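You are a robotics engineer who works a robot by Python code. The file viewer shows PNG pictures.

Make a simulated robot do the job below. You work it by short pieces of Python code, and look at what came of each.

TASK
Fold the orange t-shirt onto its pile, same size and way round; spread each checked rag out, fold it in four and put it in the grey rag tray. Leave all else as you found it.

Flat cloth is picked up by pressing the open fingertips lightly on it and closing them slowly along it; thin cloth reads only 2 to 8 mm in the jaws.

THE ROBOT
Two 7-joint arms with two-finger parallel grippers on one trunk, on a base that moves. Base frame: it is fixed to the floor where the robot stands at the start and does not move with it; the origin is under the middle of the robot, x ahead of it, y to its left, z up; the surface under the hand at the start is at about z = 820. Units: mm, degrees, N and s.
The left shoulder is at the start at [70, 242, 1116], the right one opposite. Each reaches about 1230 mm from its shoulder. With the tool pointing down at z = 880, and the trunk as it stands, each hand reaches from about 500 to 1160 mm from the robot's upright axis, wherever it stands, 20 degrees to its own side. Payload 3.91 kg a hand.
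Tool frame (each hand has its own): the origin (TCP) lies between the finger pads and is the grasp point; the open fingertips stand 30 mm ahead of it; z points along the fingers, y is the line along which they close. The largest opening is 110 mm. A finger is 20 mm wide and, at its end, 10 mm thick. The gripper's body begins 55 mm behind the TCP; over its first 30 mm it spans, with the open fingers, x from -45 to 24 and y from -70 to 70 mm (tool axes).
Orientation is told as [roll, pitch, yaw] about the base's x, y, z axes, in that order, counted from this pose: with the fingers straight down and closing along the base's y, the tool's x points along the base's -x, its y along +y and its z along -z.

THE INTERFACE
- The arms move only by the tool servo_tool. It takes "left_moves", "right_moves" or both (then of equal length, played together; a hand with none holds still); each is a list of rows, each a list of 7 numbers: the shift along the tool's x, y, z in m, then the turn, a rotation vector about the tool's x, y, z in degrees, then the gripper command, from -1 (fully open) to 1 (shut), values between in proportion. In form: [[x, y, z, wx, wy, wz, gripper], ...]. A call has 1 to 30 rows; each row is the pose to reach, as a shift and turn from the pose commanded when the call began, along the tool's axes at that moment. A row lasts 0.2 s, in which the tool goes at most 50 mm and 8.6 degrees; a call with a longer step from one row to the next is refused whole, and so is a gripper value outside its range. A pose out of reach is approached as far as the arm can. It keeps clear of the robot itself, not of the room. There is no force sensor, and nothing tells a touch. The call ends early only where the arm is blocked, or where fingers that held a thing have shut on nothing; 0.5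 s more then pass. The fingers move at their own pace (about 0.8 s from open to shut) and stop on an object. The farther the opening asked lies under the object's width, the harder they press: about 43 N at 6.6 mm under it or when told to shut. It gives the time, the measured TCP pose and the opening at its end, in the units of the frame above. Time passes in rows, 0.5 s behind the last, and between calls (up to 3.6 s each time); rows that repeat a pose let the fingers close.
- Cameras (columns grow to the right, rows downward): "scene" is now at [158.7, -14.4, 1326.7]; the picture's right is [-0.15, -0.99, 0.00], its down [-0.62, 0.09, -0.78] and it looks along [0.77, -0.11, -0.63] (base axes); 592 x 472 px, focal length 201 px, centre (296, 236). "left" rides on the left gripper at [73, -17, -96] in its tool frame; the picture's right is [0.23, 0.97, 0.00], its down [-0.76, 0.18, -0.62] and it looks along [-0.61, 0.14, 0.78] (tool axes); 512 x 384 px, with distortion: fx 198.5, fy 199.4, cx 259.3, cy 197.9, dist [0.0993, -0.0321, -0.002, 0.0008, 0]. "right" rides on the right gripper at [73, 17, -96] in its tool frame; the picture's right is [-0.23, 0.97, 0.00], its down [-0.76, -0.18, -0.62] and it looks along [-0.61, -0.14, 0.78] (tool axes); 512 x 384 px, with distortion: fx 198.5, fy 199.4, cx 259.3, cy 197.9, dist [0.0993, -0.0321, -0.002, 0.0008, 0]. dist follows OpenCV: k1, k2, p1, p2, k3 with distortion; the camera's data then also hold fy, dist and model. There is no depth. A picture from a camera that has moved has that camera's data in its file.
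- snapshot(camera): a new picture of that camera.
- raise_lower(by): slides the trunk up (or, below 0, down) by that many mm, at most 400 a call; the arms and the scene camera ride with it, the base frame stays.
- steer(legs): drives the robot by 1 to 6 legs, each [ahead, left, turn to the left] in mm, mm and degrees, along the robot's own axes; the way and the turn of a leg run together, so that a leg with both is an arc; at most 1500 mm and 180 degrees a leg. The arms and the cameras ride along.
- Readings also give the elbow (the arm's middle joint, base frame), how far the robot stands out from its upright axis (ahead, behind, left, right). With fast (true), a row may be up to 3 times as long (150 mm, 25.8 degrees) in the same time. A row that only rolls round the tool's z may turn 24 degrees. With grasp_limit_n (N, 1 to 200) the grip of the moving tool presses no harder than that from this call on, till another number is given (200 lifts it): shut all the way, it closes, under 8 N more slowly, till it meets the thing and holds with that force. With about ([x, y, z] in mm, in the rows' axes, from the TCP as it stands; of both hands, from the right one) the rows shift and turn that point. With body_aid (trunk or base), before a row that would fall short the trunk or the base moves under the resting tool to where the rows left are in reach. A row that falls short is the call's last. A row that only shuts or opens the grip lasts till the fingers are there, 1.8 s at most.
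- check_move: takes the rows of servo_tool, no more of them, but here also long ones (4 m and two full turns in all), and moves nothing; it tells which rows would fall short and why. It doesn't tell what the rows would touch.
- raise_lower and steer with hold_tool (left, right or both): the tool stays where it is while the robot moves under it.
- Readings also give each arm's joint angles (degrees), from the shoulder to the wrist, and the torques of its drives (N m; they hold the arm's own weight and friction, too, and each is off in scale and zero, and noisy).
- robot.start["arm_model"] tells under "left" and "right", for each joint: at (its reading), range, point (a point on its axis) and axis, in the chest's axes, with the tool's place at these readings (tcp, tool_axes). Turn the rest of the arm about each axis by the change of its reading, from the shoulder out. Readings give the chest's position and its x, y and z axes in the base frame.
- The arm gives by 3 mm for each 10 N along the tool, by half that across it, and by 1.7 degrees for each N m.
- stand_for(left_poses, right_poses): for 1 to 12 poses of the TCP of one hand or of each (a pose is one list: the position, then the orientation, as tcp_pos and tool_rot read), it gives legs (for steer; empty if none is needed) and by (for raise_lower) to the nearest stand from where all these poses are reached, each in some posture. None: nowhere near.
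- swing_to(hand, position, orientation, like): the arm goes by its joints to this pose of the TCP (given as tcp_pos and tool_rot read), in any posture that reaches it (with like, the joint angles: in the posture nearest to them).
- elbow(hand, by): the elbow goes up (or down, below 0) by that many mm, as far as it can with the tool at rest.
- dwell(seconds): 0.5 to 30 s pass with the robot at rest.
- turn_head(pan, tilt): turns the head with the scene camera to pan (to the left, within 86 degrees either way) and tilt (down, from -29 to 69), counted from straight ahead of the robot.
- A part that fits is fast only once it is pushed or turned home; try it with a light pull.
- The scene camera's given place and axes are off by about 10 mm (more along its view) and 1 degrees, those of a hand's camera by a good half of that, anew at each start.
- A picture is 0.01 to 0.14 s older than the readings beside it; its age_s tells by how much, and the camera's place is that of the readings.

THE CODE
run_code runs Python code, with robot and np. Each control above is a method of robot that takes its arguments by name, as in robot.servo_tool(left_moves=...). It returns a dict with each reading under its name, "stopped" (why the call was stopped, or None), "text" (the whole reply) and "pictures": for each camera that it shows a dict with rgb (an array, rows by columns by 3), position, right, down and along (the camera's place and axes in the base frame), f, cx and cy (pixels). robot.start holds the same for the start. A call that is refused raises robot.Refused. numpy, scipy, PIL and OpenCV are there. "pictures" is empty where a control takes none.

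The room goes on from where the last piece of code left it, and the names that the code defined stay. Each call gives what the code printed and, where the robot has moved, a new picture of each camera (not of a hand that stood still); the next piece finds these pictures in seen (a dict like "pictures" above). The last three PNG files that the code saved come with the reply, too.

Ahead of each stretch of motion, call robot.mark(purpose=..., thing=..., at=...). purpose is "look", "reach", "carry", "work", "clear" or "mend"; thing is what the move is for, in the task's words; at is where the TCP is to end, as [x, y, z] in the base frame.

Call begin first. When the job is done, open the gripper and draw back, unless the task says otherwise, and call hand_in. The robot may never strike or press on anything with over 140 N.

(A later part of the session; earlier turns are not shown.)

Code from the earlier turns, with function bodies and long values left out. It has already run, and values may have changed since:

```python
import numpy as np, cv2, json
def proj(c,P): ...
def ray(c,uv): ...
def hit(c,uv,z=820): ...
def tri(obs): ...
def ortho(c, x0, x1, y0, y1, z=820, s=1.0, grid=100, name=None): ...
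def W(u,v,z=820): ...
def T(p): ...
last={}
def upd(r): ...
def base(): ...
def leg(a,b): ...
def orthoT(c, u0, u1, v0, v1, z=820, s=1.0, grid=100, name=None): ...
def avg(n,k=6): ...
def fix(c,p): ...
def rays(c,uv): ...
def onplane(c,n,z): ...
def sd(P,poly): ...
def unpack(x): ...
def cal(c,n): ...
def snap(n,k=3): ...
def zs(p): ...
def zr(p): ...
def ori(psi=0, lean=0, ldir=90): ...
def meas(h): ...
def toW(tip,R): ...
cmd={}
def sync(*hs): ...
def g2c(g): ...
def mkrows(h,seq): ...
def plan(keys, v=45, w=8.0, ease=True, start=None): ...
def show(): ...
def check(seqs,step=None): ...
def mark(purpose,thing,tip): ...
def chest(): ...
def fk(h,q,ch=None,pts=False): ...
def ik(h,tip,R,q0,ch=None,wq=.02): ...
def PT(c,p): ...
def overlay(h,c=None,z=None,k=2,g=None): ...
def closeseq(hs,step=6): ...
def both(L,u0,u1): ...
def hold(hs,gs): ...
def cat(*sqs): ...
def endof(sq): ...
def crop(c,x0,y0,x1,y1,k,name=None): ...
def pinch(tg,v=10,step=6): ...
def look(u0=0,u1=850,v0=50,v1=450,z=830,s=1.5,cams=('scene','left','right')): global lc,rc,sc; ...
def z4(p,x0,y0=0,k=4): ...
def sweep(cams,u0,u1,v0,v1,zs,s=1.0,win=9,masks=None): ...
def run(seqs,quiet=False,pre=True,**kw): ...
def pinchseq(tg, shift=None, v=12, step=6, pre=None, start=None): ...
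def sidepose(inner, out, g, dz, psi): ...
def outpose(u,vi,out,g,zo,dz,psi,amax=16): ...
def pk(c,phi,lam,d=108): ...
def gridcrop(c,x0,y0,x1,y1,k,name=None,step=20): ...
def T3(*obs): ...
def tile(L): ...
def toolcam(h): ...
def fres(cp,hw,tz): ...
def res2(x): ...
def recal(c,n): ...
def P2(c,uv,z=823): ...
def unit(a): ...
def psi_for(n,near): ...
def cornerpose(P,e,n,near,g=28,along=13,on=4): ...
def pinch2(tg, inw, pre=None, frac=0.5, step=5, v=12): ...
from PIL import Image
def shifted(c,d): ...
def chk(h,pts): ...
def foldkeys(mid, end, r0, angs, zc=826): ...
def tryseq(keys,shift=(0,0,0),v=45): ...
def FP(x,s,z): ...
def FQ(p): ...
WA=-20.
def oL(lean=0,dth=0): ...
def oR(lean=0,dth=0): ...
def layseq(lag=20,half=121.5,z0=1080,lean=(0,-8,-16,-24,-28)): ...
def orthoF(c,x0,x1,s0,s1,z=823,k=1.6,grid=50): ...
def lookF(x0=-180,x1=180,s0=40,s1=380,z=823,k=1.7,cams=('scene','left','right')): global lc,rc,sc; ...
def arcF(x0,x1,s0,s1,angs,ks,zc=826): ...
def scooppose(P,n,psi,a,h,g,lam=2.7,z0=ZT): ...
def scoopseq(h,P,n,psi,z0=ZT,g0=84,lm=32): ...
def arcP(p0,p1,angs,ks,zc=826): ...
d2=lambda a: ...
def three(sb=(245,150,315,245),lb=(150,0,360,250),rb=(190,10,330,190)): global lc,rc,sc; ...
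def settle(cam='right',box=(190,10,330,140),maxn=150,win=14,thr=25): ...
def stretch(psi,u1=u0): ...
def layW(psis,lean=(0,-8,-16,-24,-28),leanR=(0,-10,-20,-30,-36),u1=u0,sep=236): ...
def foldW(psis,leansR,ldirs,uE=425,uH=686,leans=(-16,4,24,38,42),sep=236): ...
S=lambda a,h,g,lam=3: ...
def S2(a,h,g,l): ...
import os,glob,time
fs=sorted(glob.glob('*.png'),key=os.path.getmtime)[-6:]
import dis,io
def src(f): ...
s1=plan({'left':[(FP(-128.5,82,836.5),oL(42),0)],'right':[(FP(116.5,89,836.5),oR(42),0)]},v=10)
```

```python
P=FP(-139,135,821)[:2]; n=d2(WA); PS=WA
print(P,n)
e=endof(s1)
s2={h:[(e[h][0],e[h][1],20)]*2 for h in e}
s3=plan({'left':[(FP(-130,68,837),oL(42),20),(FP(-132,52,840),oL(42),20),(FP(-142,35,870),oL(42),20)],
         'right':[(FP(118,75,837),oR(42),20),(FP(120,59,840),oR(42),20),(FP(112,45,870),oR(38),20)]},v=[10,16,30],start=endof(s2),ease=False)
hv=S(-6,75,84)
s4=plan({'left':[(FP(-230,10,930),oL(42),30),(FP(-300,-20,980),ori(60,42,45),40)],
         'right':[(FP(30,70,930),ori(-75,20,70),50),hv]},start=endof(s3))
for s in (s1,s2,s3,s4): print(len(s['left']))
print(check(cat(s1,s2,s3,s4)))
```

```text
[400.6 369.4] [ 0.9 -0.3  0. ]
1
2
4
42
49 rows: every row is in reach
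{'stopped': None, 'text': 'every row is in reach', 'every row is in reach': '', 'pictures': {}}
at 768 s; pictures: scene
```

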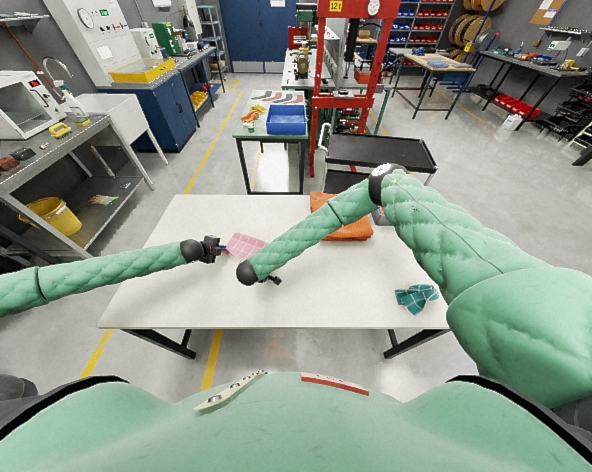

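```python
print((ori(70).inv()*oR(0)).magnitude(),(ori(-110).inv()*oL(0)).magnitude())
s4=plan({'left':[(FP(-220,10,930),ori(-110,42,60),30),(FP(-300,-10,985),ori(-100,48,35),40)],
         'right':[(FP(20,70,935),ori(35,20,70),50),hv]},start=endof(s3))
print(len(s4['left']))
assert (ori(70).inv()*oR(0)).magnitude()<0.01 and len(s4['left'])<20
print(check(cat(s1,s2,s3,s4))['text'])
```

```text
0.0 0.0
14
21 rows: every row is in reach
every row is in reach
at 768 s; pictures: scene
```

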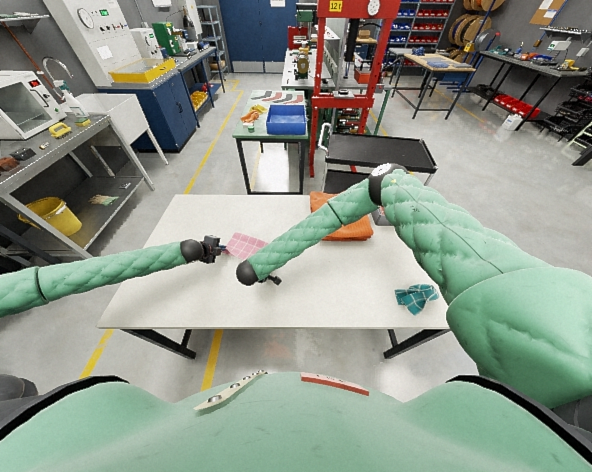

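```python
s4=plan({'left':[(FP(-220,10,930),ori(-110,40,60),30),(FP(-300,-10,985),ori(-100,36,35),40)],
         'right':[(FP(20,70,935),ori(35,20,70),50),hv]},start=endof(s3))
mark('work','pink checked rag',FP(-128.5,82,836.5))
run(s1,quiet=True)
mark('clear','pink checked rag',FP(112,45,870))
run(cat(s2,s3),quiet=True)
mark('reach','pink checked rag',hv[0])
run(s4)
print(T(last['right_elbow']),T(last['left_elbow']))
lookF(-180,180,30,260,k=2.2)
```

```text
14 rows
left tip [199.2 287.8 985. ] err [-0.4 -0.4 -0. ] ang 0.3 gap 39.6 q [ 55  85 -78 107 107 -40 -93] tq [20.11, 24.42, 22.52, 4.81]
right tip [434.5 358.4 897.3] err [ 0.2  1.3 -0.9] ang 0.5 gap 83.6 q [ 64  -3 -86  70  64 -89  94] tq [54.62, -6.88, 19.92, 11.39]
t 774.8 chest z 1400.5 base [ 725.1 -380.2   90.2]
[ 896.4  178.5 1173. ] [ -54.4 -235.9 1357. ]
at 775 s; pictures: scene, right, left
```

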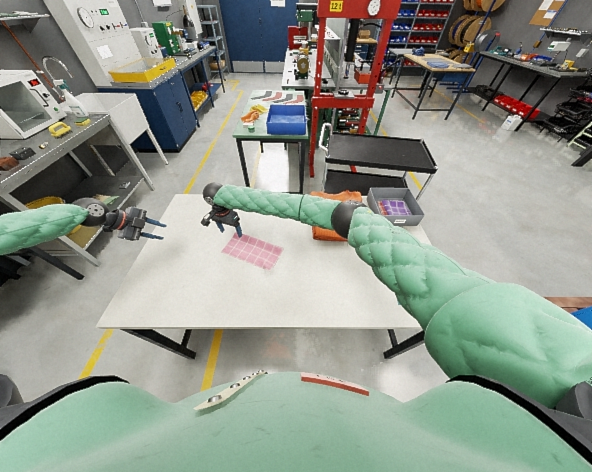

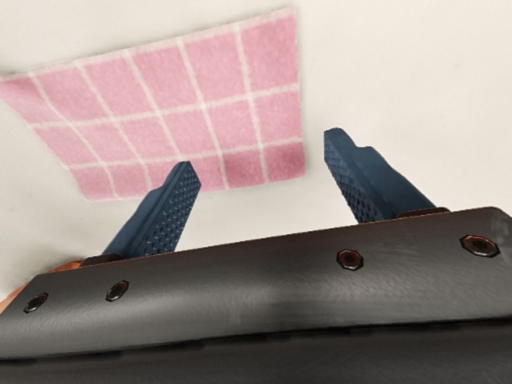

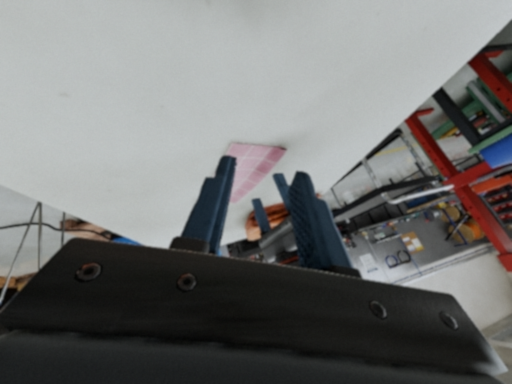

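View /workdir/runs/start0/a.png

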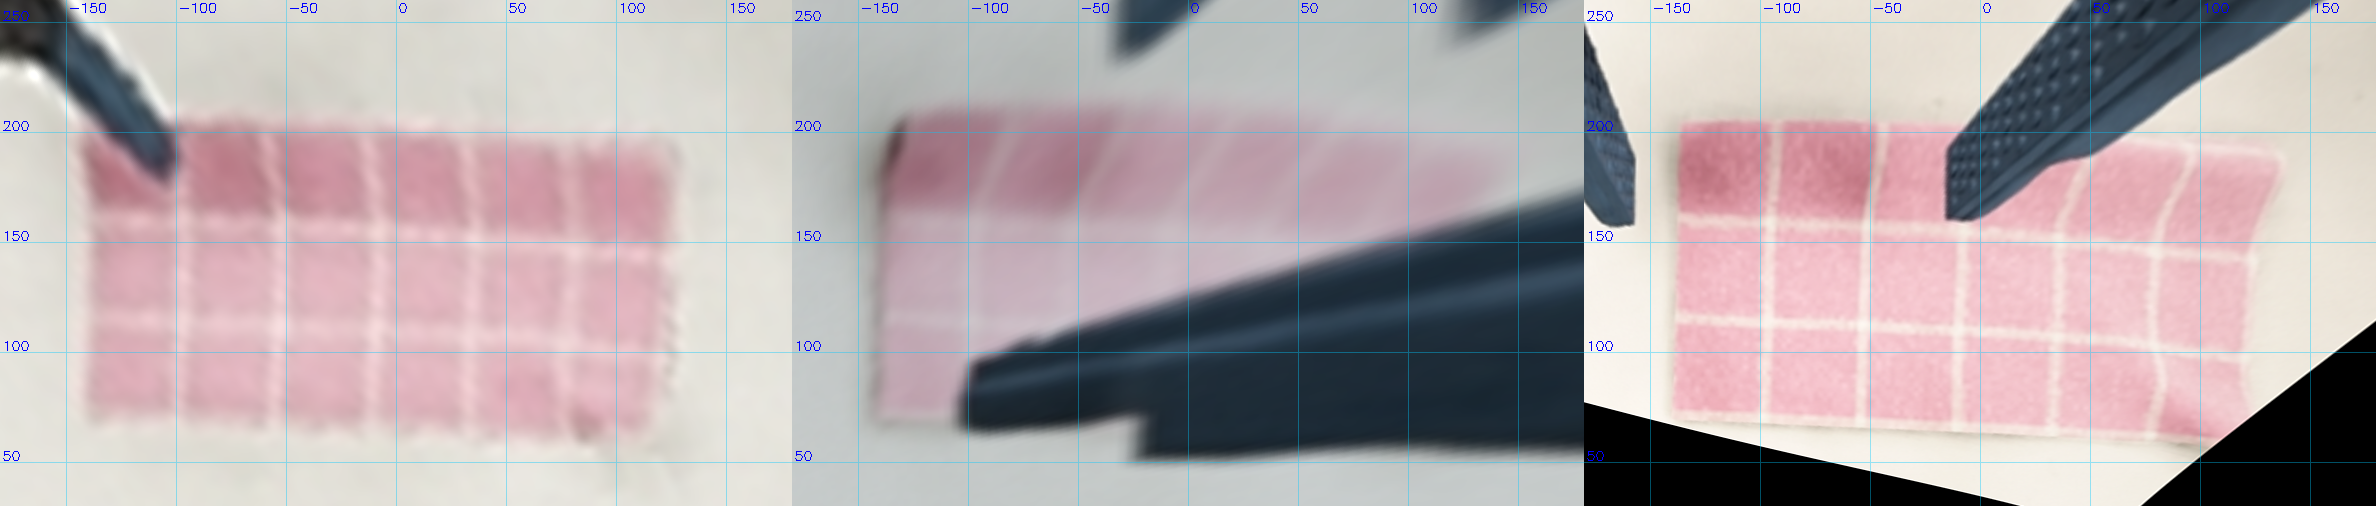

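```python
sc=snap('scene',6); rc=snap('right',4); lc=snap('left',4)
a=crop(sc,240,240,300,280,12); b=crop(rc,0,50,120,130,6)
Image.fromarray(np.hstack([a,b])).save('b.png')
```

```text
at 775 s; pictures: b.png
```

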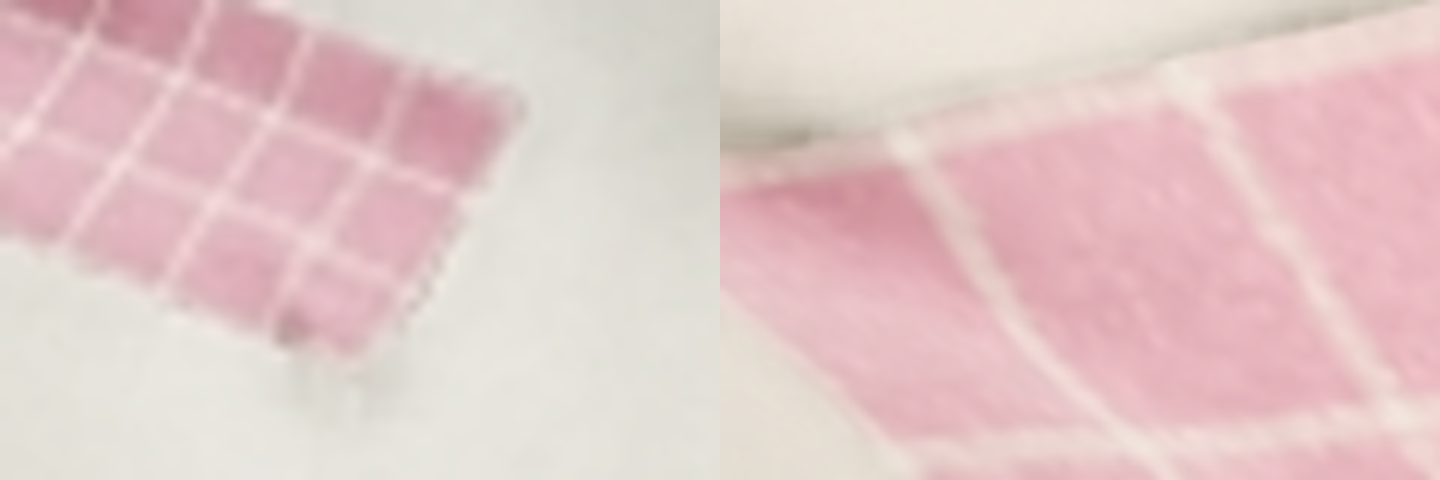

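View /workdir/runs/start0/b.png

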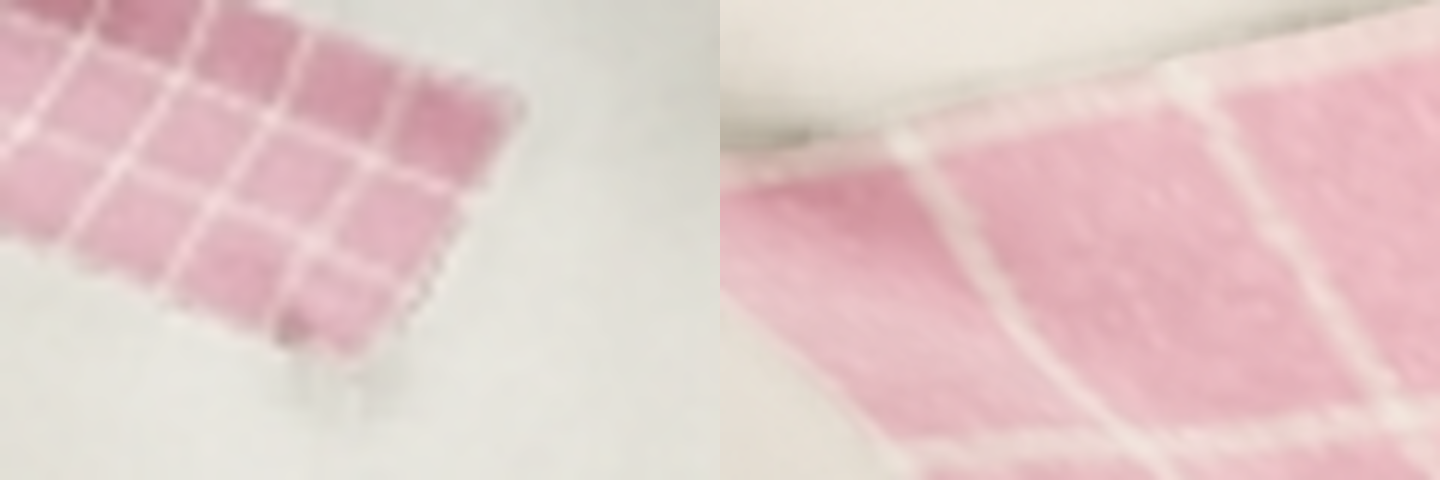

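```python
P=FP(-138.5,137,821)[:2]; PS=WA-1.5; n=d2(PS)
s1=plan({'right':[S(-6,20,84),S(-6,4,84)]},v=[30,12])
s2={'right':[S(-6,0.5,84),S(-6,-.9,84),S(-2,-.9,79),S(2,-.9,74),S(5.5,-.8,69),S(9,2,64),S(12.5,6,59),S(15.5,10,54),S(18,13.5,49)]}
mark('reach','pink checked rag',S(25,4.3,0)[0])
run(cat(s1,s2))
rc=snap('right',3); lc=snap('left',3)
Image.fromarray(np.hstack([crop(rc,150,20,380,250,4),crop(lc,200,110,315,225,8)])).save('b.png')
```

```text
14 rows
left tip [199.6 288.3 985.3] err [-0.1  0.1  0.3] ang 0.4 gap 39.6 q [ 55  84 -78 107 107 -40 -93] tq [19.3, 22.86, 22.6, 4.49]
right tip [442.2 357.  835. ] err [ 0.9  1.4 -0.7] ang 0.4 gap 48.8 q [ 62  -4 -88  66  62 -85  93] tq [52.66, -8.76, 18.65, 11.38]
t 778.1 chest z 1400.3 base [ 725.1 -380.2   90.2]
at 778 s; pictures: scene, right, b.png
```

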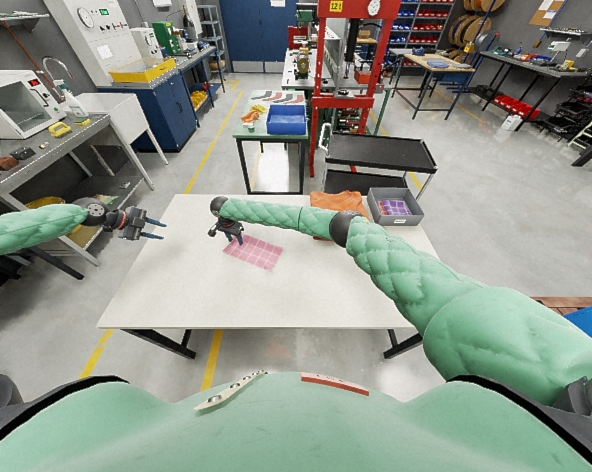

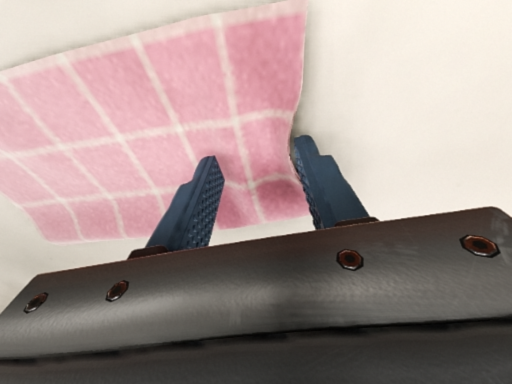

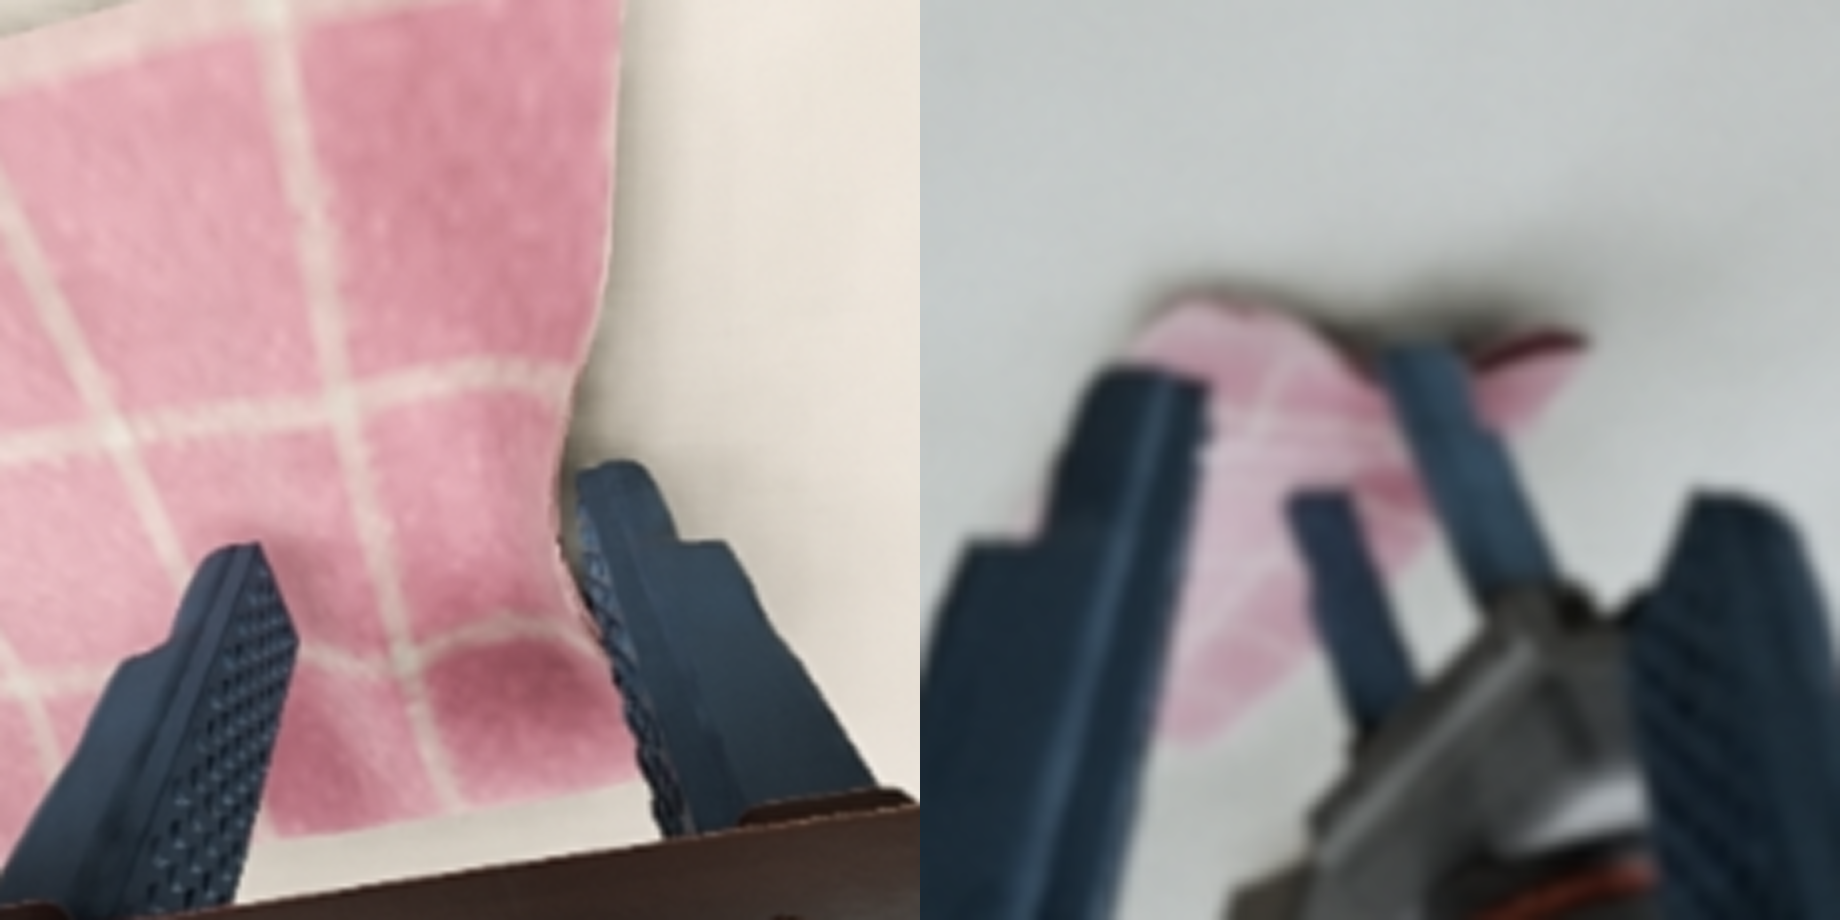

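```python
s2={'right':[S(20.5,12,43),S(23,8,35),S(24,4.4,25),S(24.5,4.3,15),S(25,4.3,6),S(27,4.3,0),S(27,4.3,0)]}
run(s2)
rc=snap('right',3); lc=snap('left',3)
Image.fromarray(np.hstack([crop(rc,150,20,380,250,4),crop(lc,200,110,315,225,8)])).save('b.png')
```

```text
7 rows
left tip [199.7 288.4 985.3] err [0.1 0.1 0.3] ang 0.4 gap 39.6 q [ 55  84 -78 107 107 -40 -93] tq [19.28, 22.99, 22.35, 4.31]
right tip [427.6 362.7 825. ] err [ 0.8  1.5 -0.3] ang 0.7 gap 2.4 q [ 61  -6 -88  62  62 -84  92] tq [52.98, -8.41, 18.14, 11.72]
t 779.6 chest z 1400.3 base [ 725.1 -380.2   90.2]
at 780 s; pictures: scene, right, b.png
```

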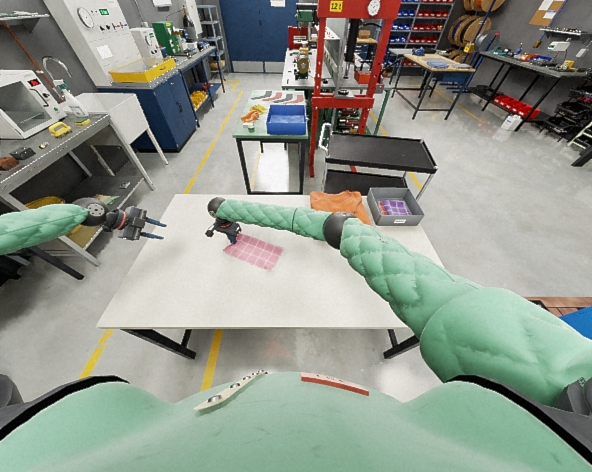

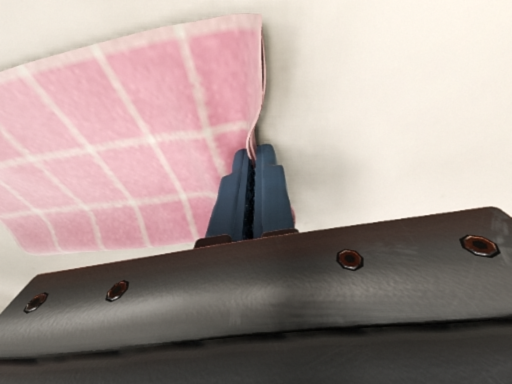

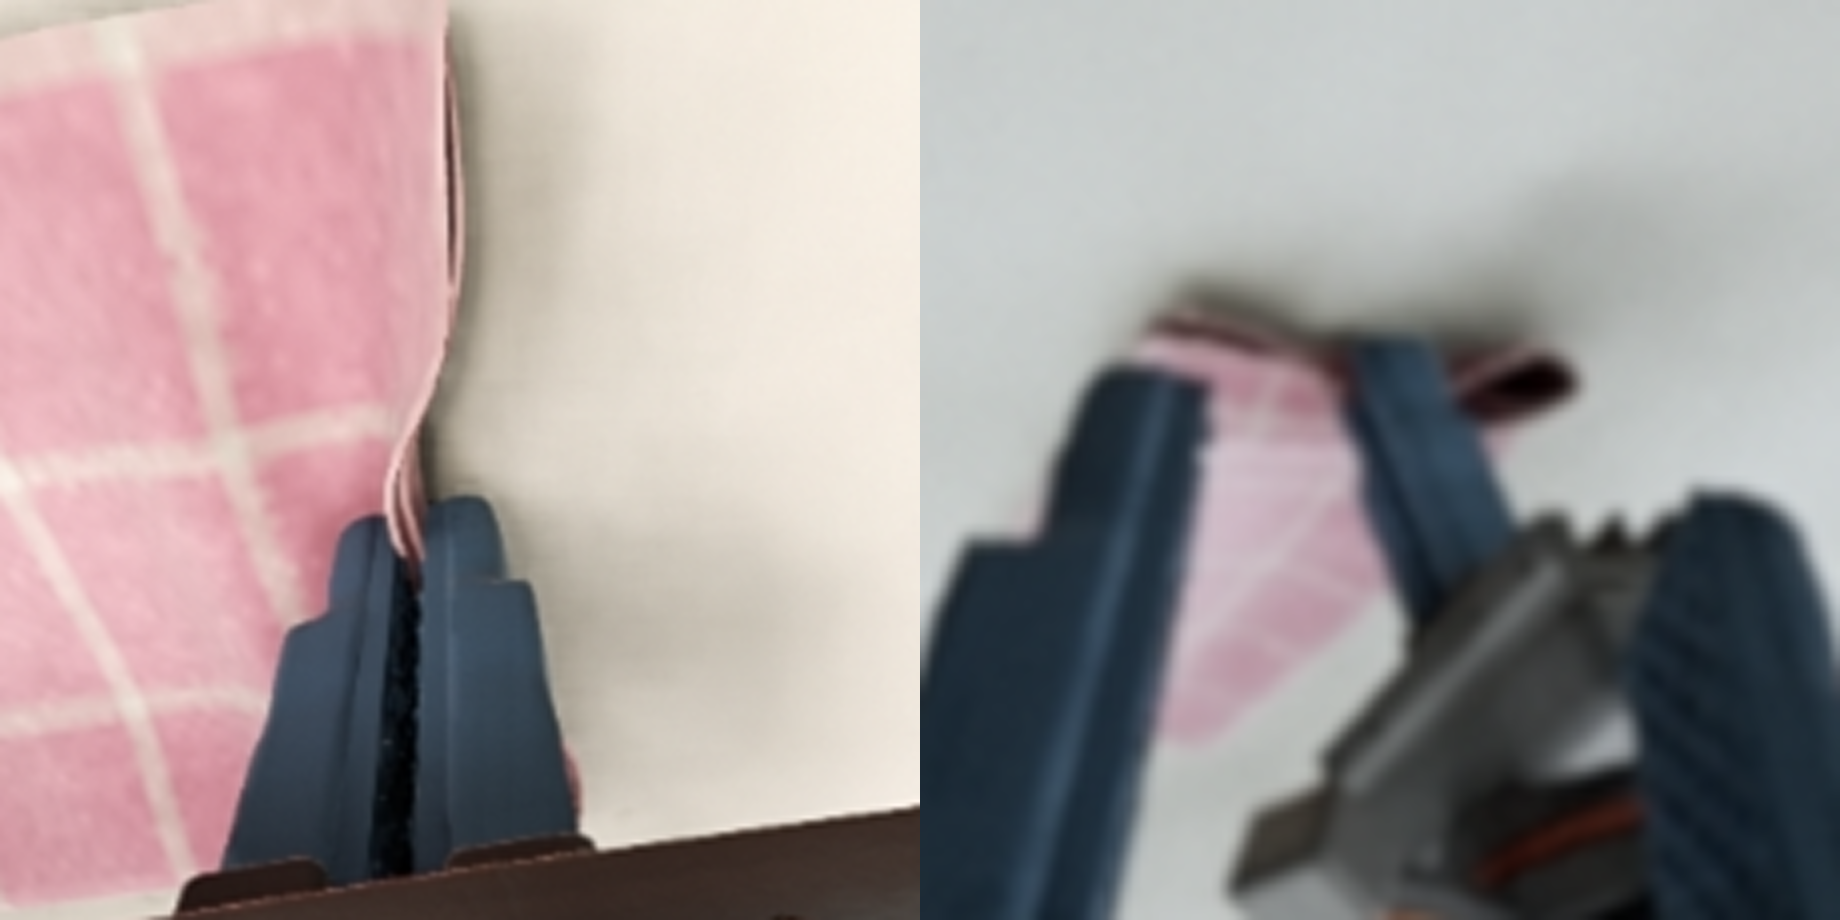

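```python
Rh=ori(-20,0,0)
s1=plan({'right':[(FP(-95,137,862),ori(PS,2,PS),0),(FP(-10,134,955),Rh,0),(FP(85,132,1050),Rh,0),(FP(125,134,1105),ori(-15),0),((700,310,1165),ori(-5),0)]},v=[18,28,28,24,24])
print(check(s1)['text'])
mark('carry','pink checked rag',(700,310,1165))
run(s1)
print(T(last['right_elbow']))
rc=snap('right',3); lc=snap('left',3); sc=snap('scene',4)
print(PT(sc,(700,310,1165)),PT(sc,(700,310,915)),PT(lc,(700,310,1165)),PT(lc,(700,310,915)))
```

```text
20 rows: every row is in reach
every row is in reach
20 rows
left tip [199.9 288.3 985.4] err [0.3 0.1 0.4] ang 0.3 gap 39.6 q [ 55  84 -78 107 108 -40 -93] tq [19.19, 23.15, 22.45, 4.28]
right tip [ 700.   308.5 1164.9] err [-0.  -1.5 -0.1] ang 0.7 gap 2.4 q [  79   28  -78  110   82 -100   86] tq [52.37, 1.58, 22.42, 6.77]
t 784.7 chest z 1400.6 base [ 725.1 -380.2   90.2]
[1184.5  178.5 1311. ]
[287.4 194.2] [288.6 240. ] [263.5 322.5] [238.6 231.9]
at 785 s; pictures: scene, right
```

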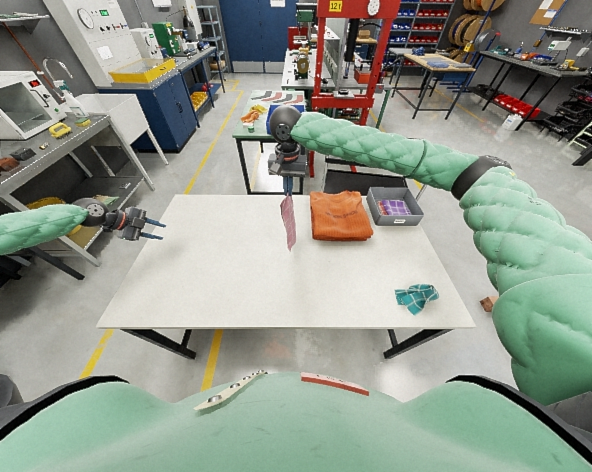

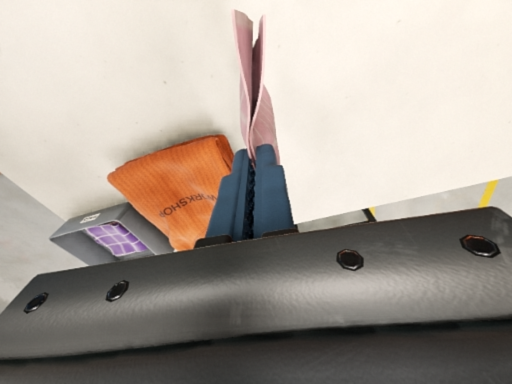

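```python
Image.fromarray(np.hstack([crop(rc,200,0,310,200,4),crop(sc,268,180,308,260,10),crop(lc,200,190,300,270,10)])).save('b.png')
```

```text
at 785 s; pictures: b.png
```

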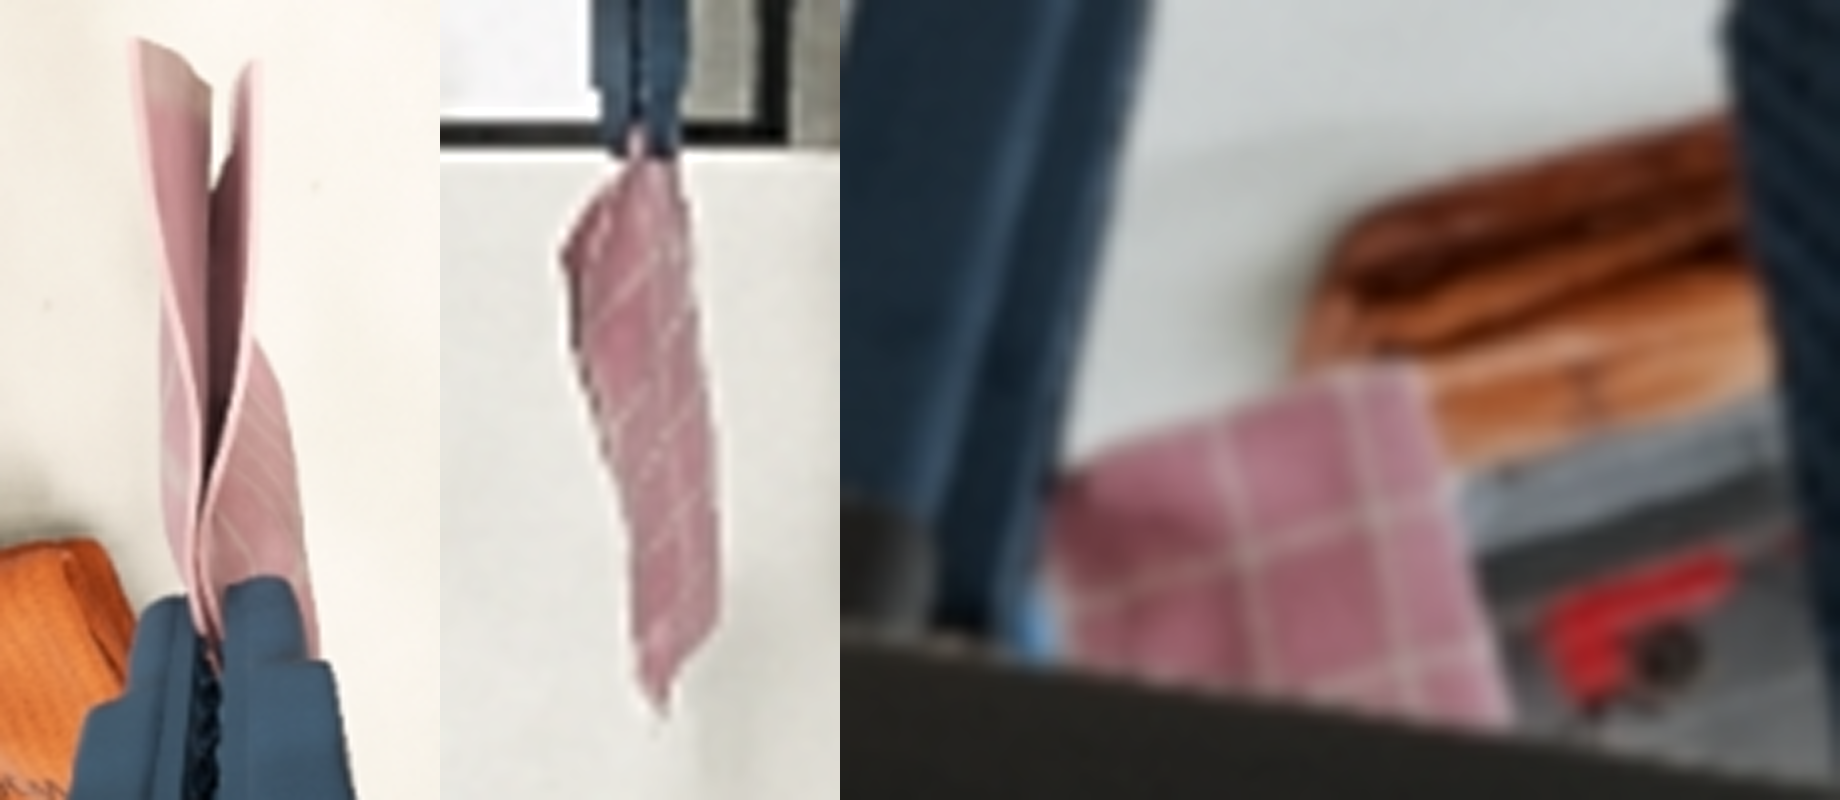

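```python
VT=604
sA=plan({'right':[((950,455,1190),ori(0),0),((1150,585,1188),ori(0),0),((1200,VT,1165),ori(0),0),((1210,VT,1118),ori(0),0)]},v=[45,42,28,20])
sB=plan({'right':[((1236,VT,1094),ori(0,3,180),0),((1275,VT,1064),ori(0,5,180),0),((1312,VT,1025),ori(0,4,180),0),((1342,VT,978),ori(0,0,0),0)]},v=16,start=endof(sA))
sC=plan({'right':[((1328,VT,950),ori(0,10,0),0),((1275,VT,925),ori(0,22,0),0),((1245,VT,890),ori(0,25,0),0),((1234,VT,868),ori(0,25,0),0)]},v=16,start=endof(sB))
print([len(s['right']) for s in (sA,sB,sC)])
print(check(cat(sA,sB,sC))['text'])
look(1100,1420,440,760,z=845,s=2.5,cams=('scene',))
```

```text
[18, 14, 12]
44 rows: every row is in reach
every row is in reach
at 785 s; pictures: scene, a.png
```

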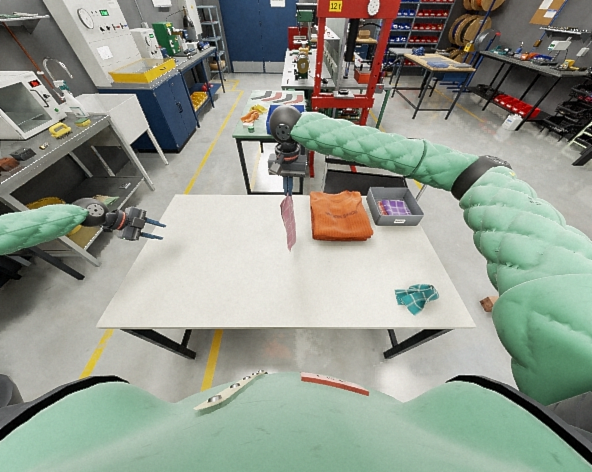

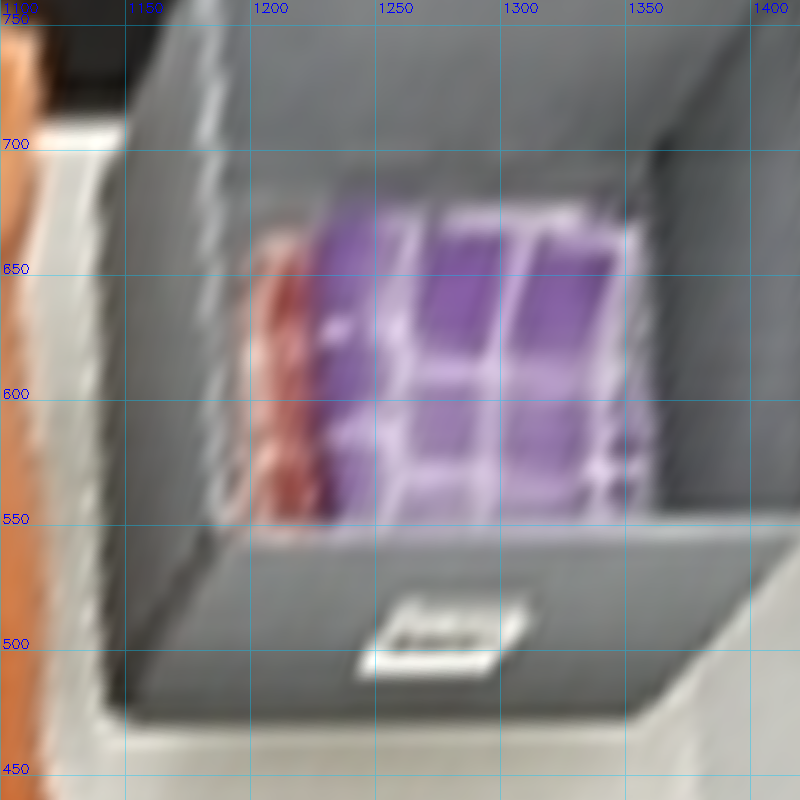

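```python
sA=plan({'right':[((950,455,1190),ori(0),0),((1150,585,1190),ori(0),0),((1208,VT,1170),ori(0),0),((1222,VT,1125),ori(0),0)]},v=[45,40,24,16])
mark('carry','pink checked rag',(1222,VT,1125))
run(sA)
print(T(last['right_elbow']))
rc=snap('right',3); sc=snap('scene',4)
print(PT(sc,(1222,VT,1125)),PT(sc,(1222,VT,873)))
Image.fromarray(np.hstack([crop(rc,170,0,340,250,4),crop(sc,360,140,440,240,10)])).save('b.png')
```

```text
20 rows
left tip [199.9 288.3 985.4] err [0.3 0.1 0.4] ang 0.3 gap 39.6 q [ 55  85 -78 107 108 -40 -94] tq [19.13, 24.67, 22.37, 4.51]
right tip [1224.8  598.3 1126.6] err [ 2.8 -5.7  1.6] ang 0.8 gap 2.4 q [ 80  45 -75  61  80 -92  16] tq [57.48, 6.07, 20.06, 6.92]
t 789.4 chest z 1401.6 base [ 725.1 -380.2   90.2]
[1320.3   95.  1337. ]
[404.5 161.4] [384.9 204. ]
at 790 s; pictures: scene, right, b.png
```

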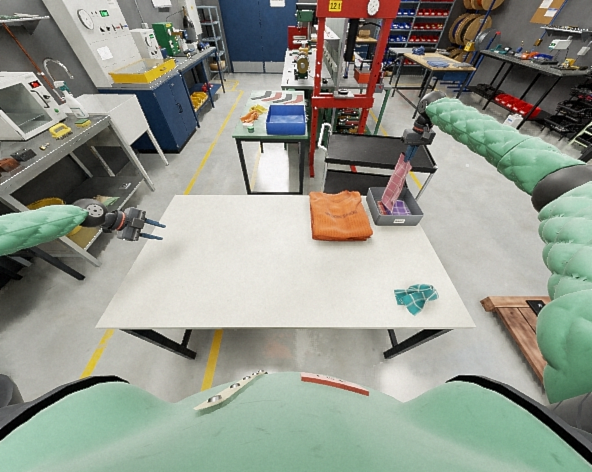

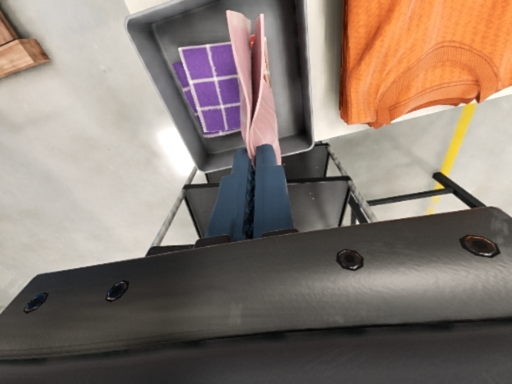

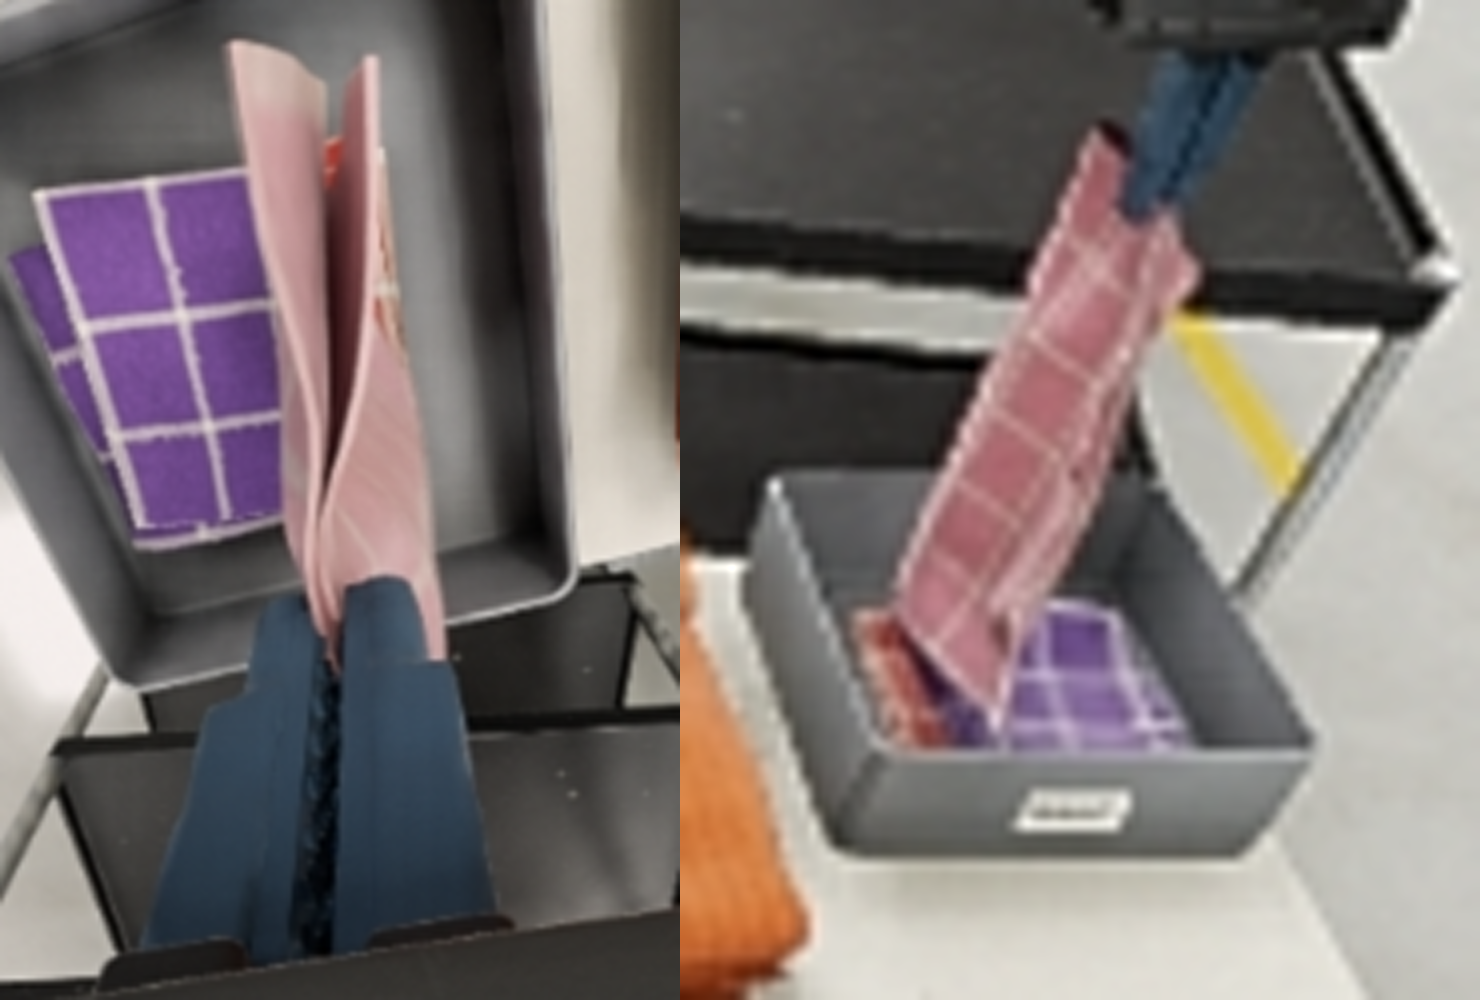

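```python
show()
print('tail near',T3((sc,(391.7,212.3)),(rc,(251,21))))
for z in (860,873,885): print(z,P2(sc,(391.7,212.3),z),P2(sc,(382,202.2),z))
print('purple corner',T3((sc,(360+(1115-680)/10,140+61.0)),(rc,(170+140/4,525/4))))
for z in (840,850): print(z,P2(rc,(170+37/4,192/4),z),P2(rc,(170+140/4,525/4),z),P2(rc,(170+12/4,255/4),z))
```

```text
left tip [199.9 288.3 985.4] err [0.3 0.1 0.4] ang 0.3 gap 39.6 q [ 55  85 -78 107 108 -40 -94] tq [19.13, 24.67, 22.37, 4.51]
right tip [1224.8  598.3 1126.6] err [ 2.8 -5.7  1.6] ang 0.8 gap 2.4 q [ 80  45 -75  61  80 -92  16] tq [57.48, 6.07, 20.06, 6.92]
t 789.4 chest z 1401.6 base [ 725.1 -380.2   90.2]
tail near (array([1223.5,  523.9,  888.6]), array([5.4, 5.4]))
860 [1248.4  551.9  860. ] [1218.4  633.6  860. ]
873 [1239.3  538.   873. ] [1209.8  618.3  873. ]
885 [1230.8  525.2  885. ] [1201.9  604.2  885. ]
purple corner (array([1348.9,  653.9,  853.4]), array([0.7, 0.7]))
840 [1338.7  529.4  840. ] [1353.   658.2  840. ] [1358.7  545.3  840. ]
850 [1335.5  529.6  850. ] [1349.4  655.2  850. ] [1354.9  545.2  850. ]
at 790 s; pictures: none, as the robot has not moved
```

```python
r=robot.snapshot(camera='right'); print(r['text'][:900])
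print([k for k in r.keys()])
```

```text
taken
['stopped', 'text', 'taken', 'pictures']
at 790 s; pictures: none, as the robot has not moved
```

```python
p=r['pictures']['right']; print(T(p['position']))
t,R=meas('right')[:2]; print(t, t+R.apply([73,17,-126.]), cmd['right'][0]+cmd['right'][1].apply([73,17,-126.]))
print(src(sync)); print(src(mkrows)[:1500])
```

```text
[1207.2  525.2 1252.3]
[1224.8  598.3 1126.6] [1206.2  525.5 1252.5] [1205.  531. 1251.]
hs TO_BOOL POP_JUMP_IF_TRUE:to L1 POP_TOP ('left', 'right') GET_ITER FOR_ITER:to L3 =:h meas + NULL h CALL cmd h =SUBSCR JUMP_BACKWARD:to L2 END_FOR POP_TOP RETURN_:None
cmd h SUBSCR UNPACK_SEQUENCE =_=:t0, Rr _:t0, Rr .:apply + NULL|self BLIST (0, 0, 30.0) LIST_EXTEND CALL OP:- =:p0 BLIST =:out seq GET_ITER FOR_ITER:to L2 UNPACK_SEQUENCE =_=:t, R =:g np .:asarray + NULL|self t float CALL R .:apply + NULL|self BLIST (0, 0, 30.0) LIST_EXTEND CALL OP:- =:p out .:append + NULL|self BLIST map + NULL float Rr .:inv + NULL|self CALL .:apply + NULL|self _:p, p0 OP:- CALL 1000 OP:/ CALL LIST_EXTEND map + NULL float np .:degrees + NULL|self Rr .:inv + NULL|self CALL R OP:* .:as_rotvec + NULL|self CALL CALL CALL LIST_EXTEND g2c + NULL g CALL LIST_APPEND CALL POP_TOP JUMP_BACKWARD:to L1 END_FOR POP_TOP out RETURN_VALUE
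at 790 s; pictures: none, as the robot has not moved
```

```python
sync('right'); VT=601
sB=plan({'right':[((1229,VT,1103),ori(0,1,180),0),((1255,VT,1088),ori(0,4,180),0),((1294,VT,1059),ori(0,5,180),0),((1327,VT,1020),ori(0,4,180),0),((1346,VT,982),ori(0,0,0),0)]},v=15)
mark('work','pink checked rag',(1346,VT,982))
run(sB)
rc=snap('right',3); sc=snap('scene',4)
Image.fromarray(np.hstack([crop(rc,170,0,470,250,4),crop(sc,360,150,440,250,10)])).save('b.png')
```

```text
15 rows
left tip [200.1 288.  985.7] err [ 0.4 -0.2  0.7] ang 0.3 gap 39.6 q [ 55  85 -78 107 108 -40 -94] tq [18.86, 23.53, 21.93, 4.06]
right tip [1346.   601.2  981.7] err [-0.   0.2 -0.3] ang 0.3 gap 2.4 q [ 73  43 -76  43  80 -82  -1] tq [57.74, 9.52, 16.29, 6.46]
t 793.9 chest z 1400.7 base [ 725.1 -380.2   90.2]
at 794 s; pictures: scene, right, b.png
```

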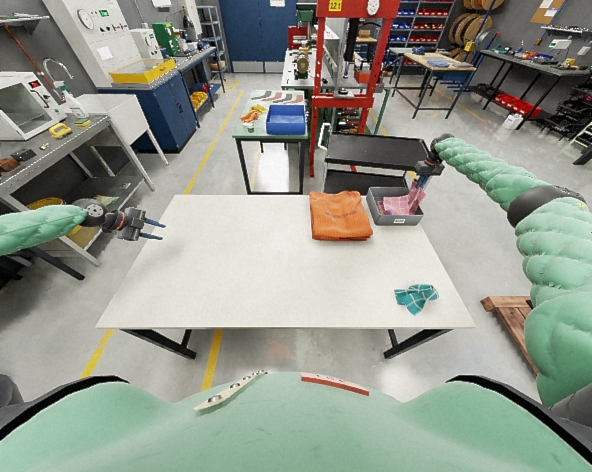

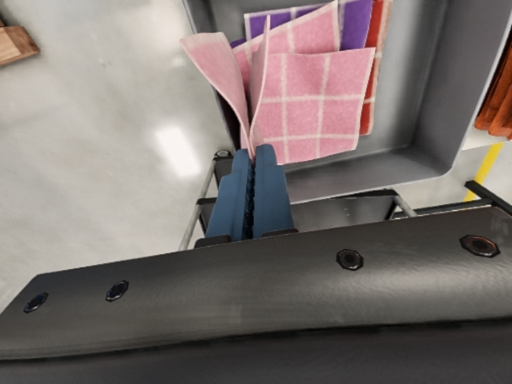

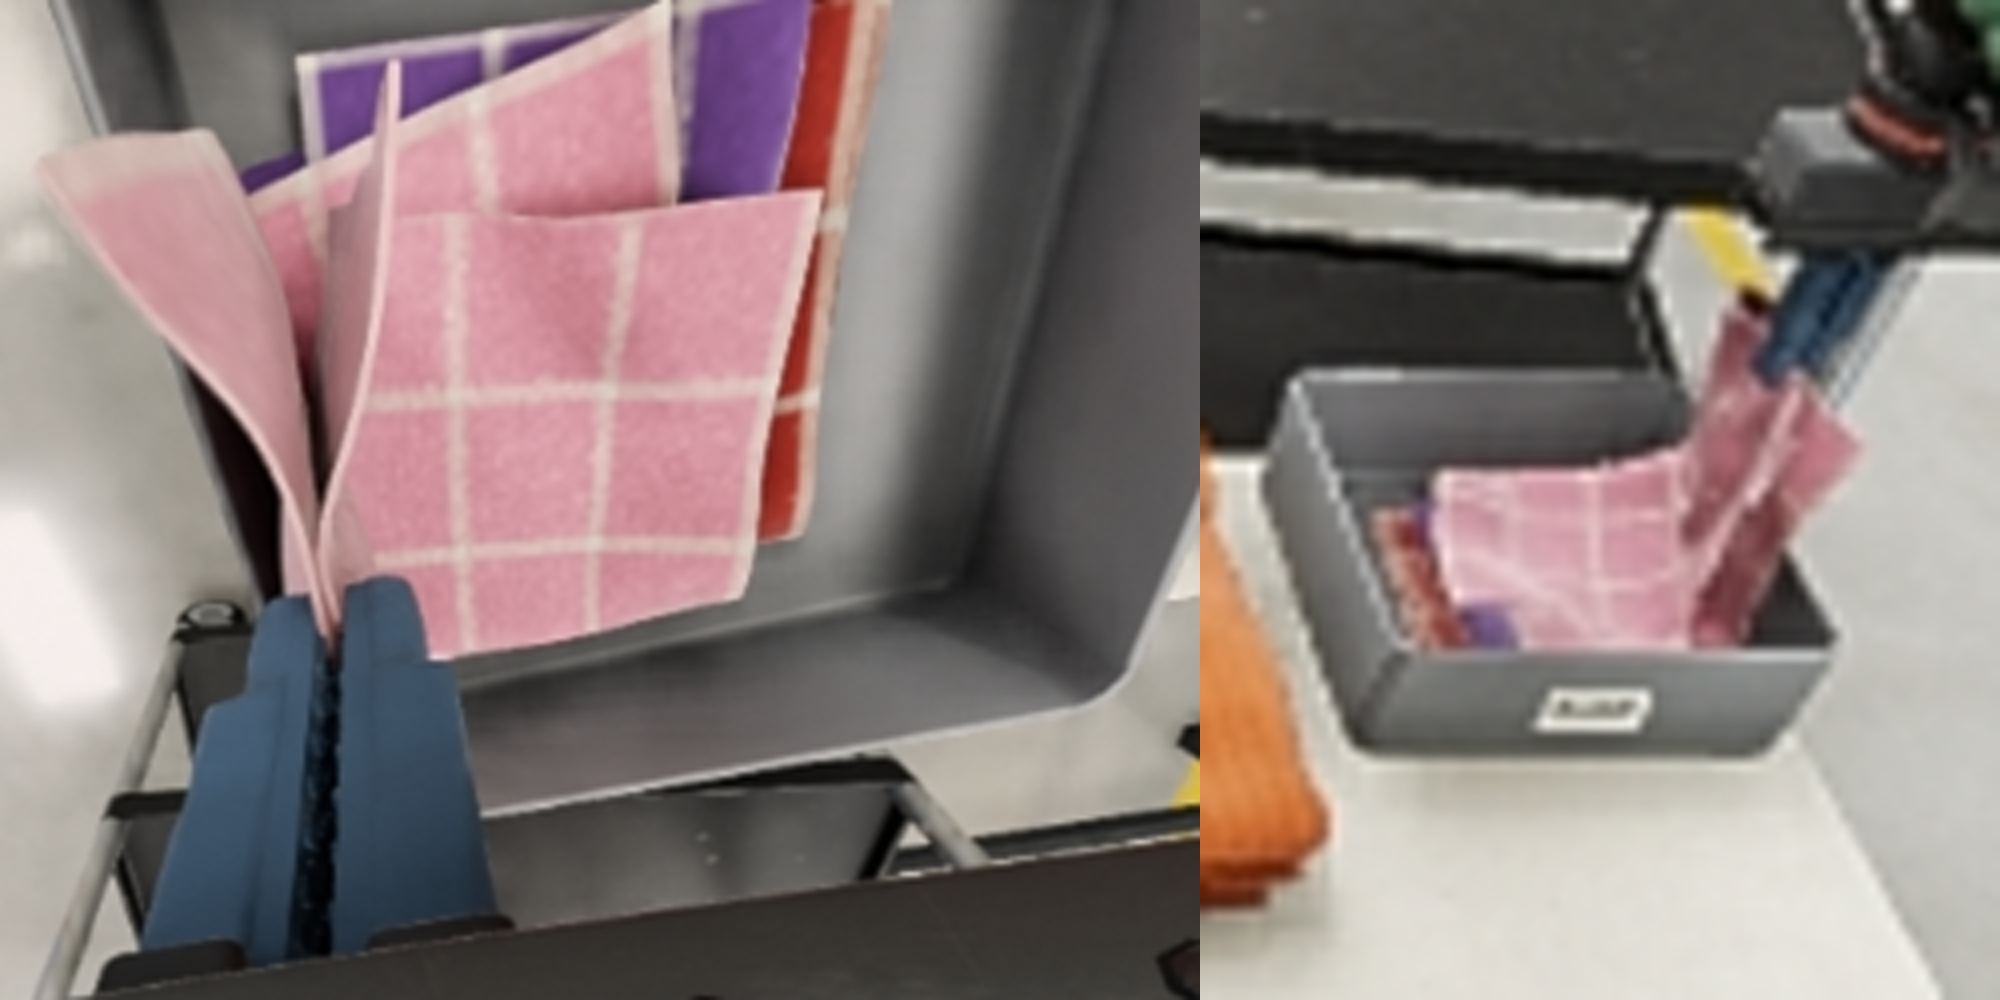

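```python
look(1160,1400,480,720,z=853,s=3.5,cams=('scene','right'))
for nm,uv in dict(up_near=(170+820/4,190/4),low_near=(170+668/4,0),up_far=(170+742/4,597/4),l1=(170+785/4,385/4),l2=(170+757/4,548/4)).items(): print(nm,P2(rc,uv,853),P2(rc,uv,865))
```

```text
up_near [1226.   579.7  853. ] [1231.1  577.8  865. ]
low_near [1262.   538.6  853. ] [1265.4  538.7  865. ]
up_far [1234.2  682.7  853. ] [1238.9  675.7  865. ]
l1 [1228.5  621.2  853. ] [1233.6  617.3  865. ]
l2 [1231.1  666.9  853. ] [1236.   660.7  865. ]
at 794 s; pictures: a.png
```

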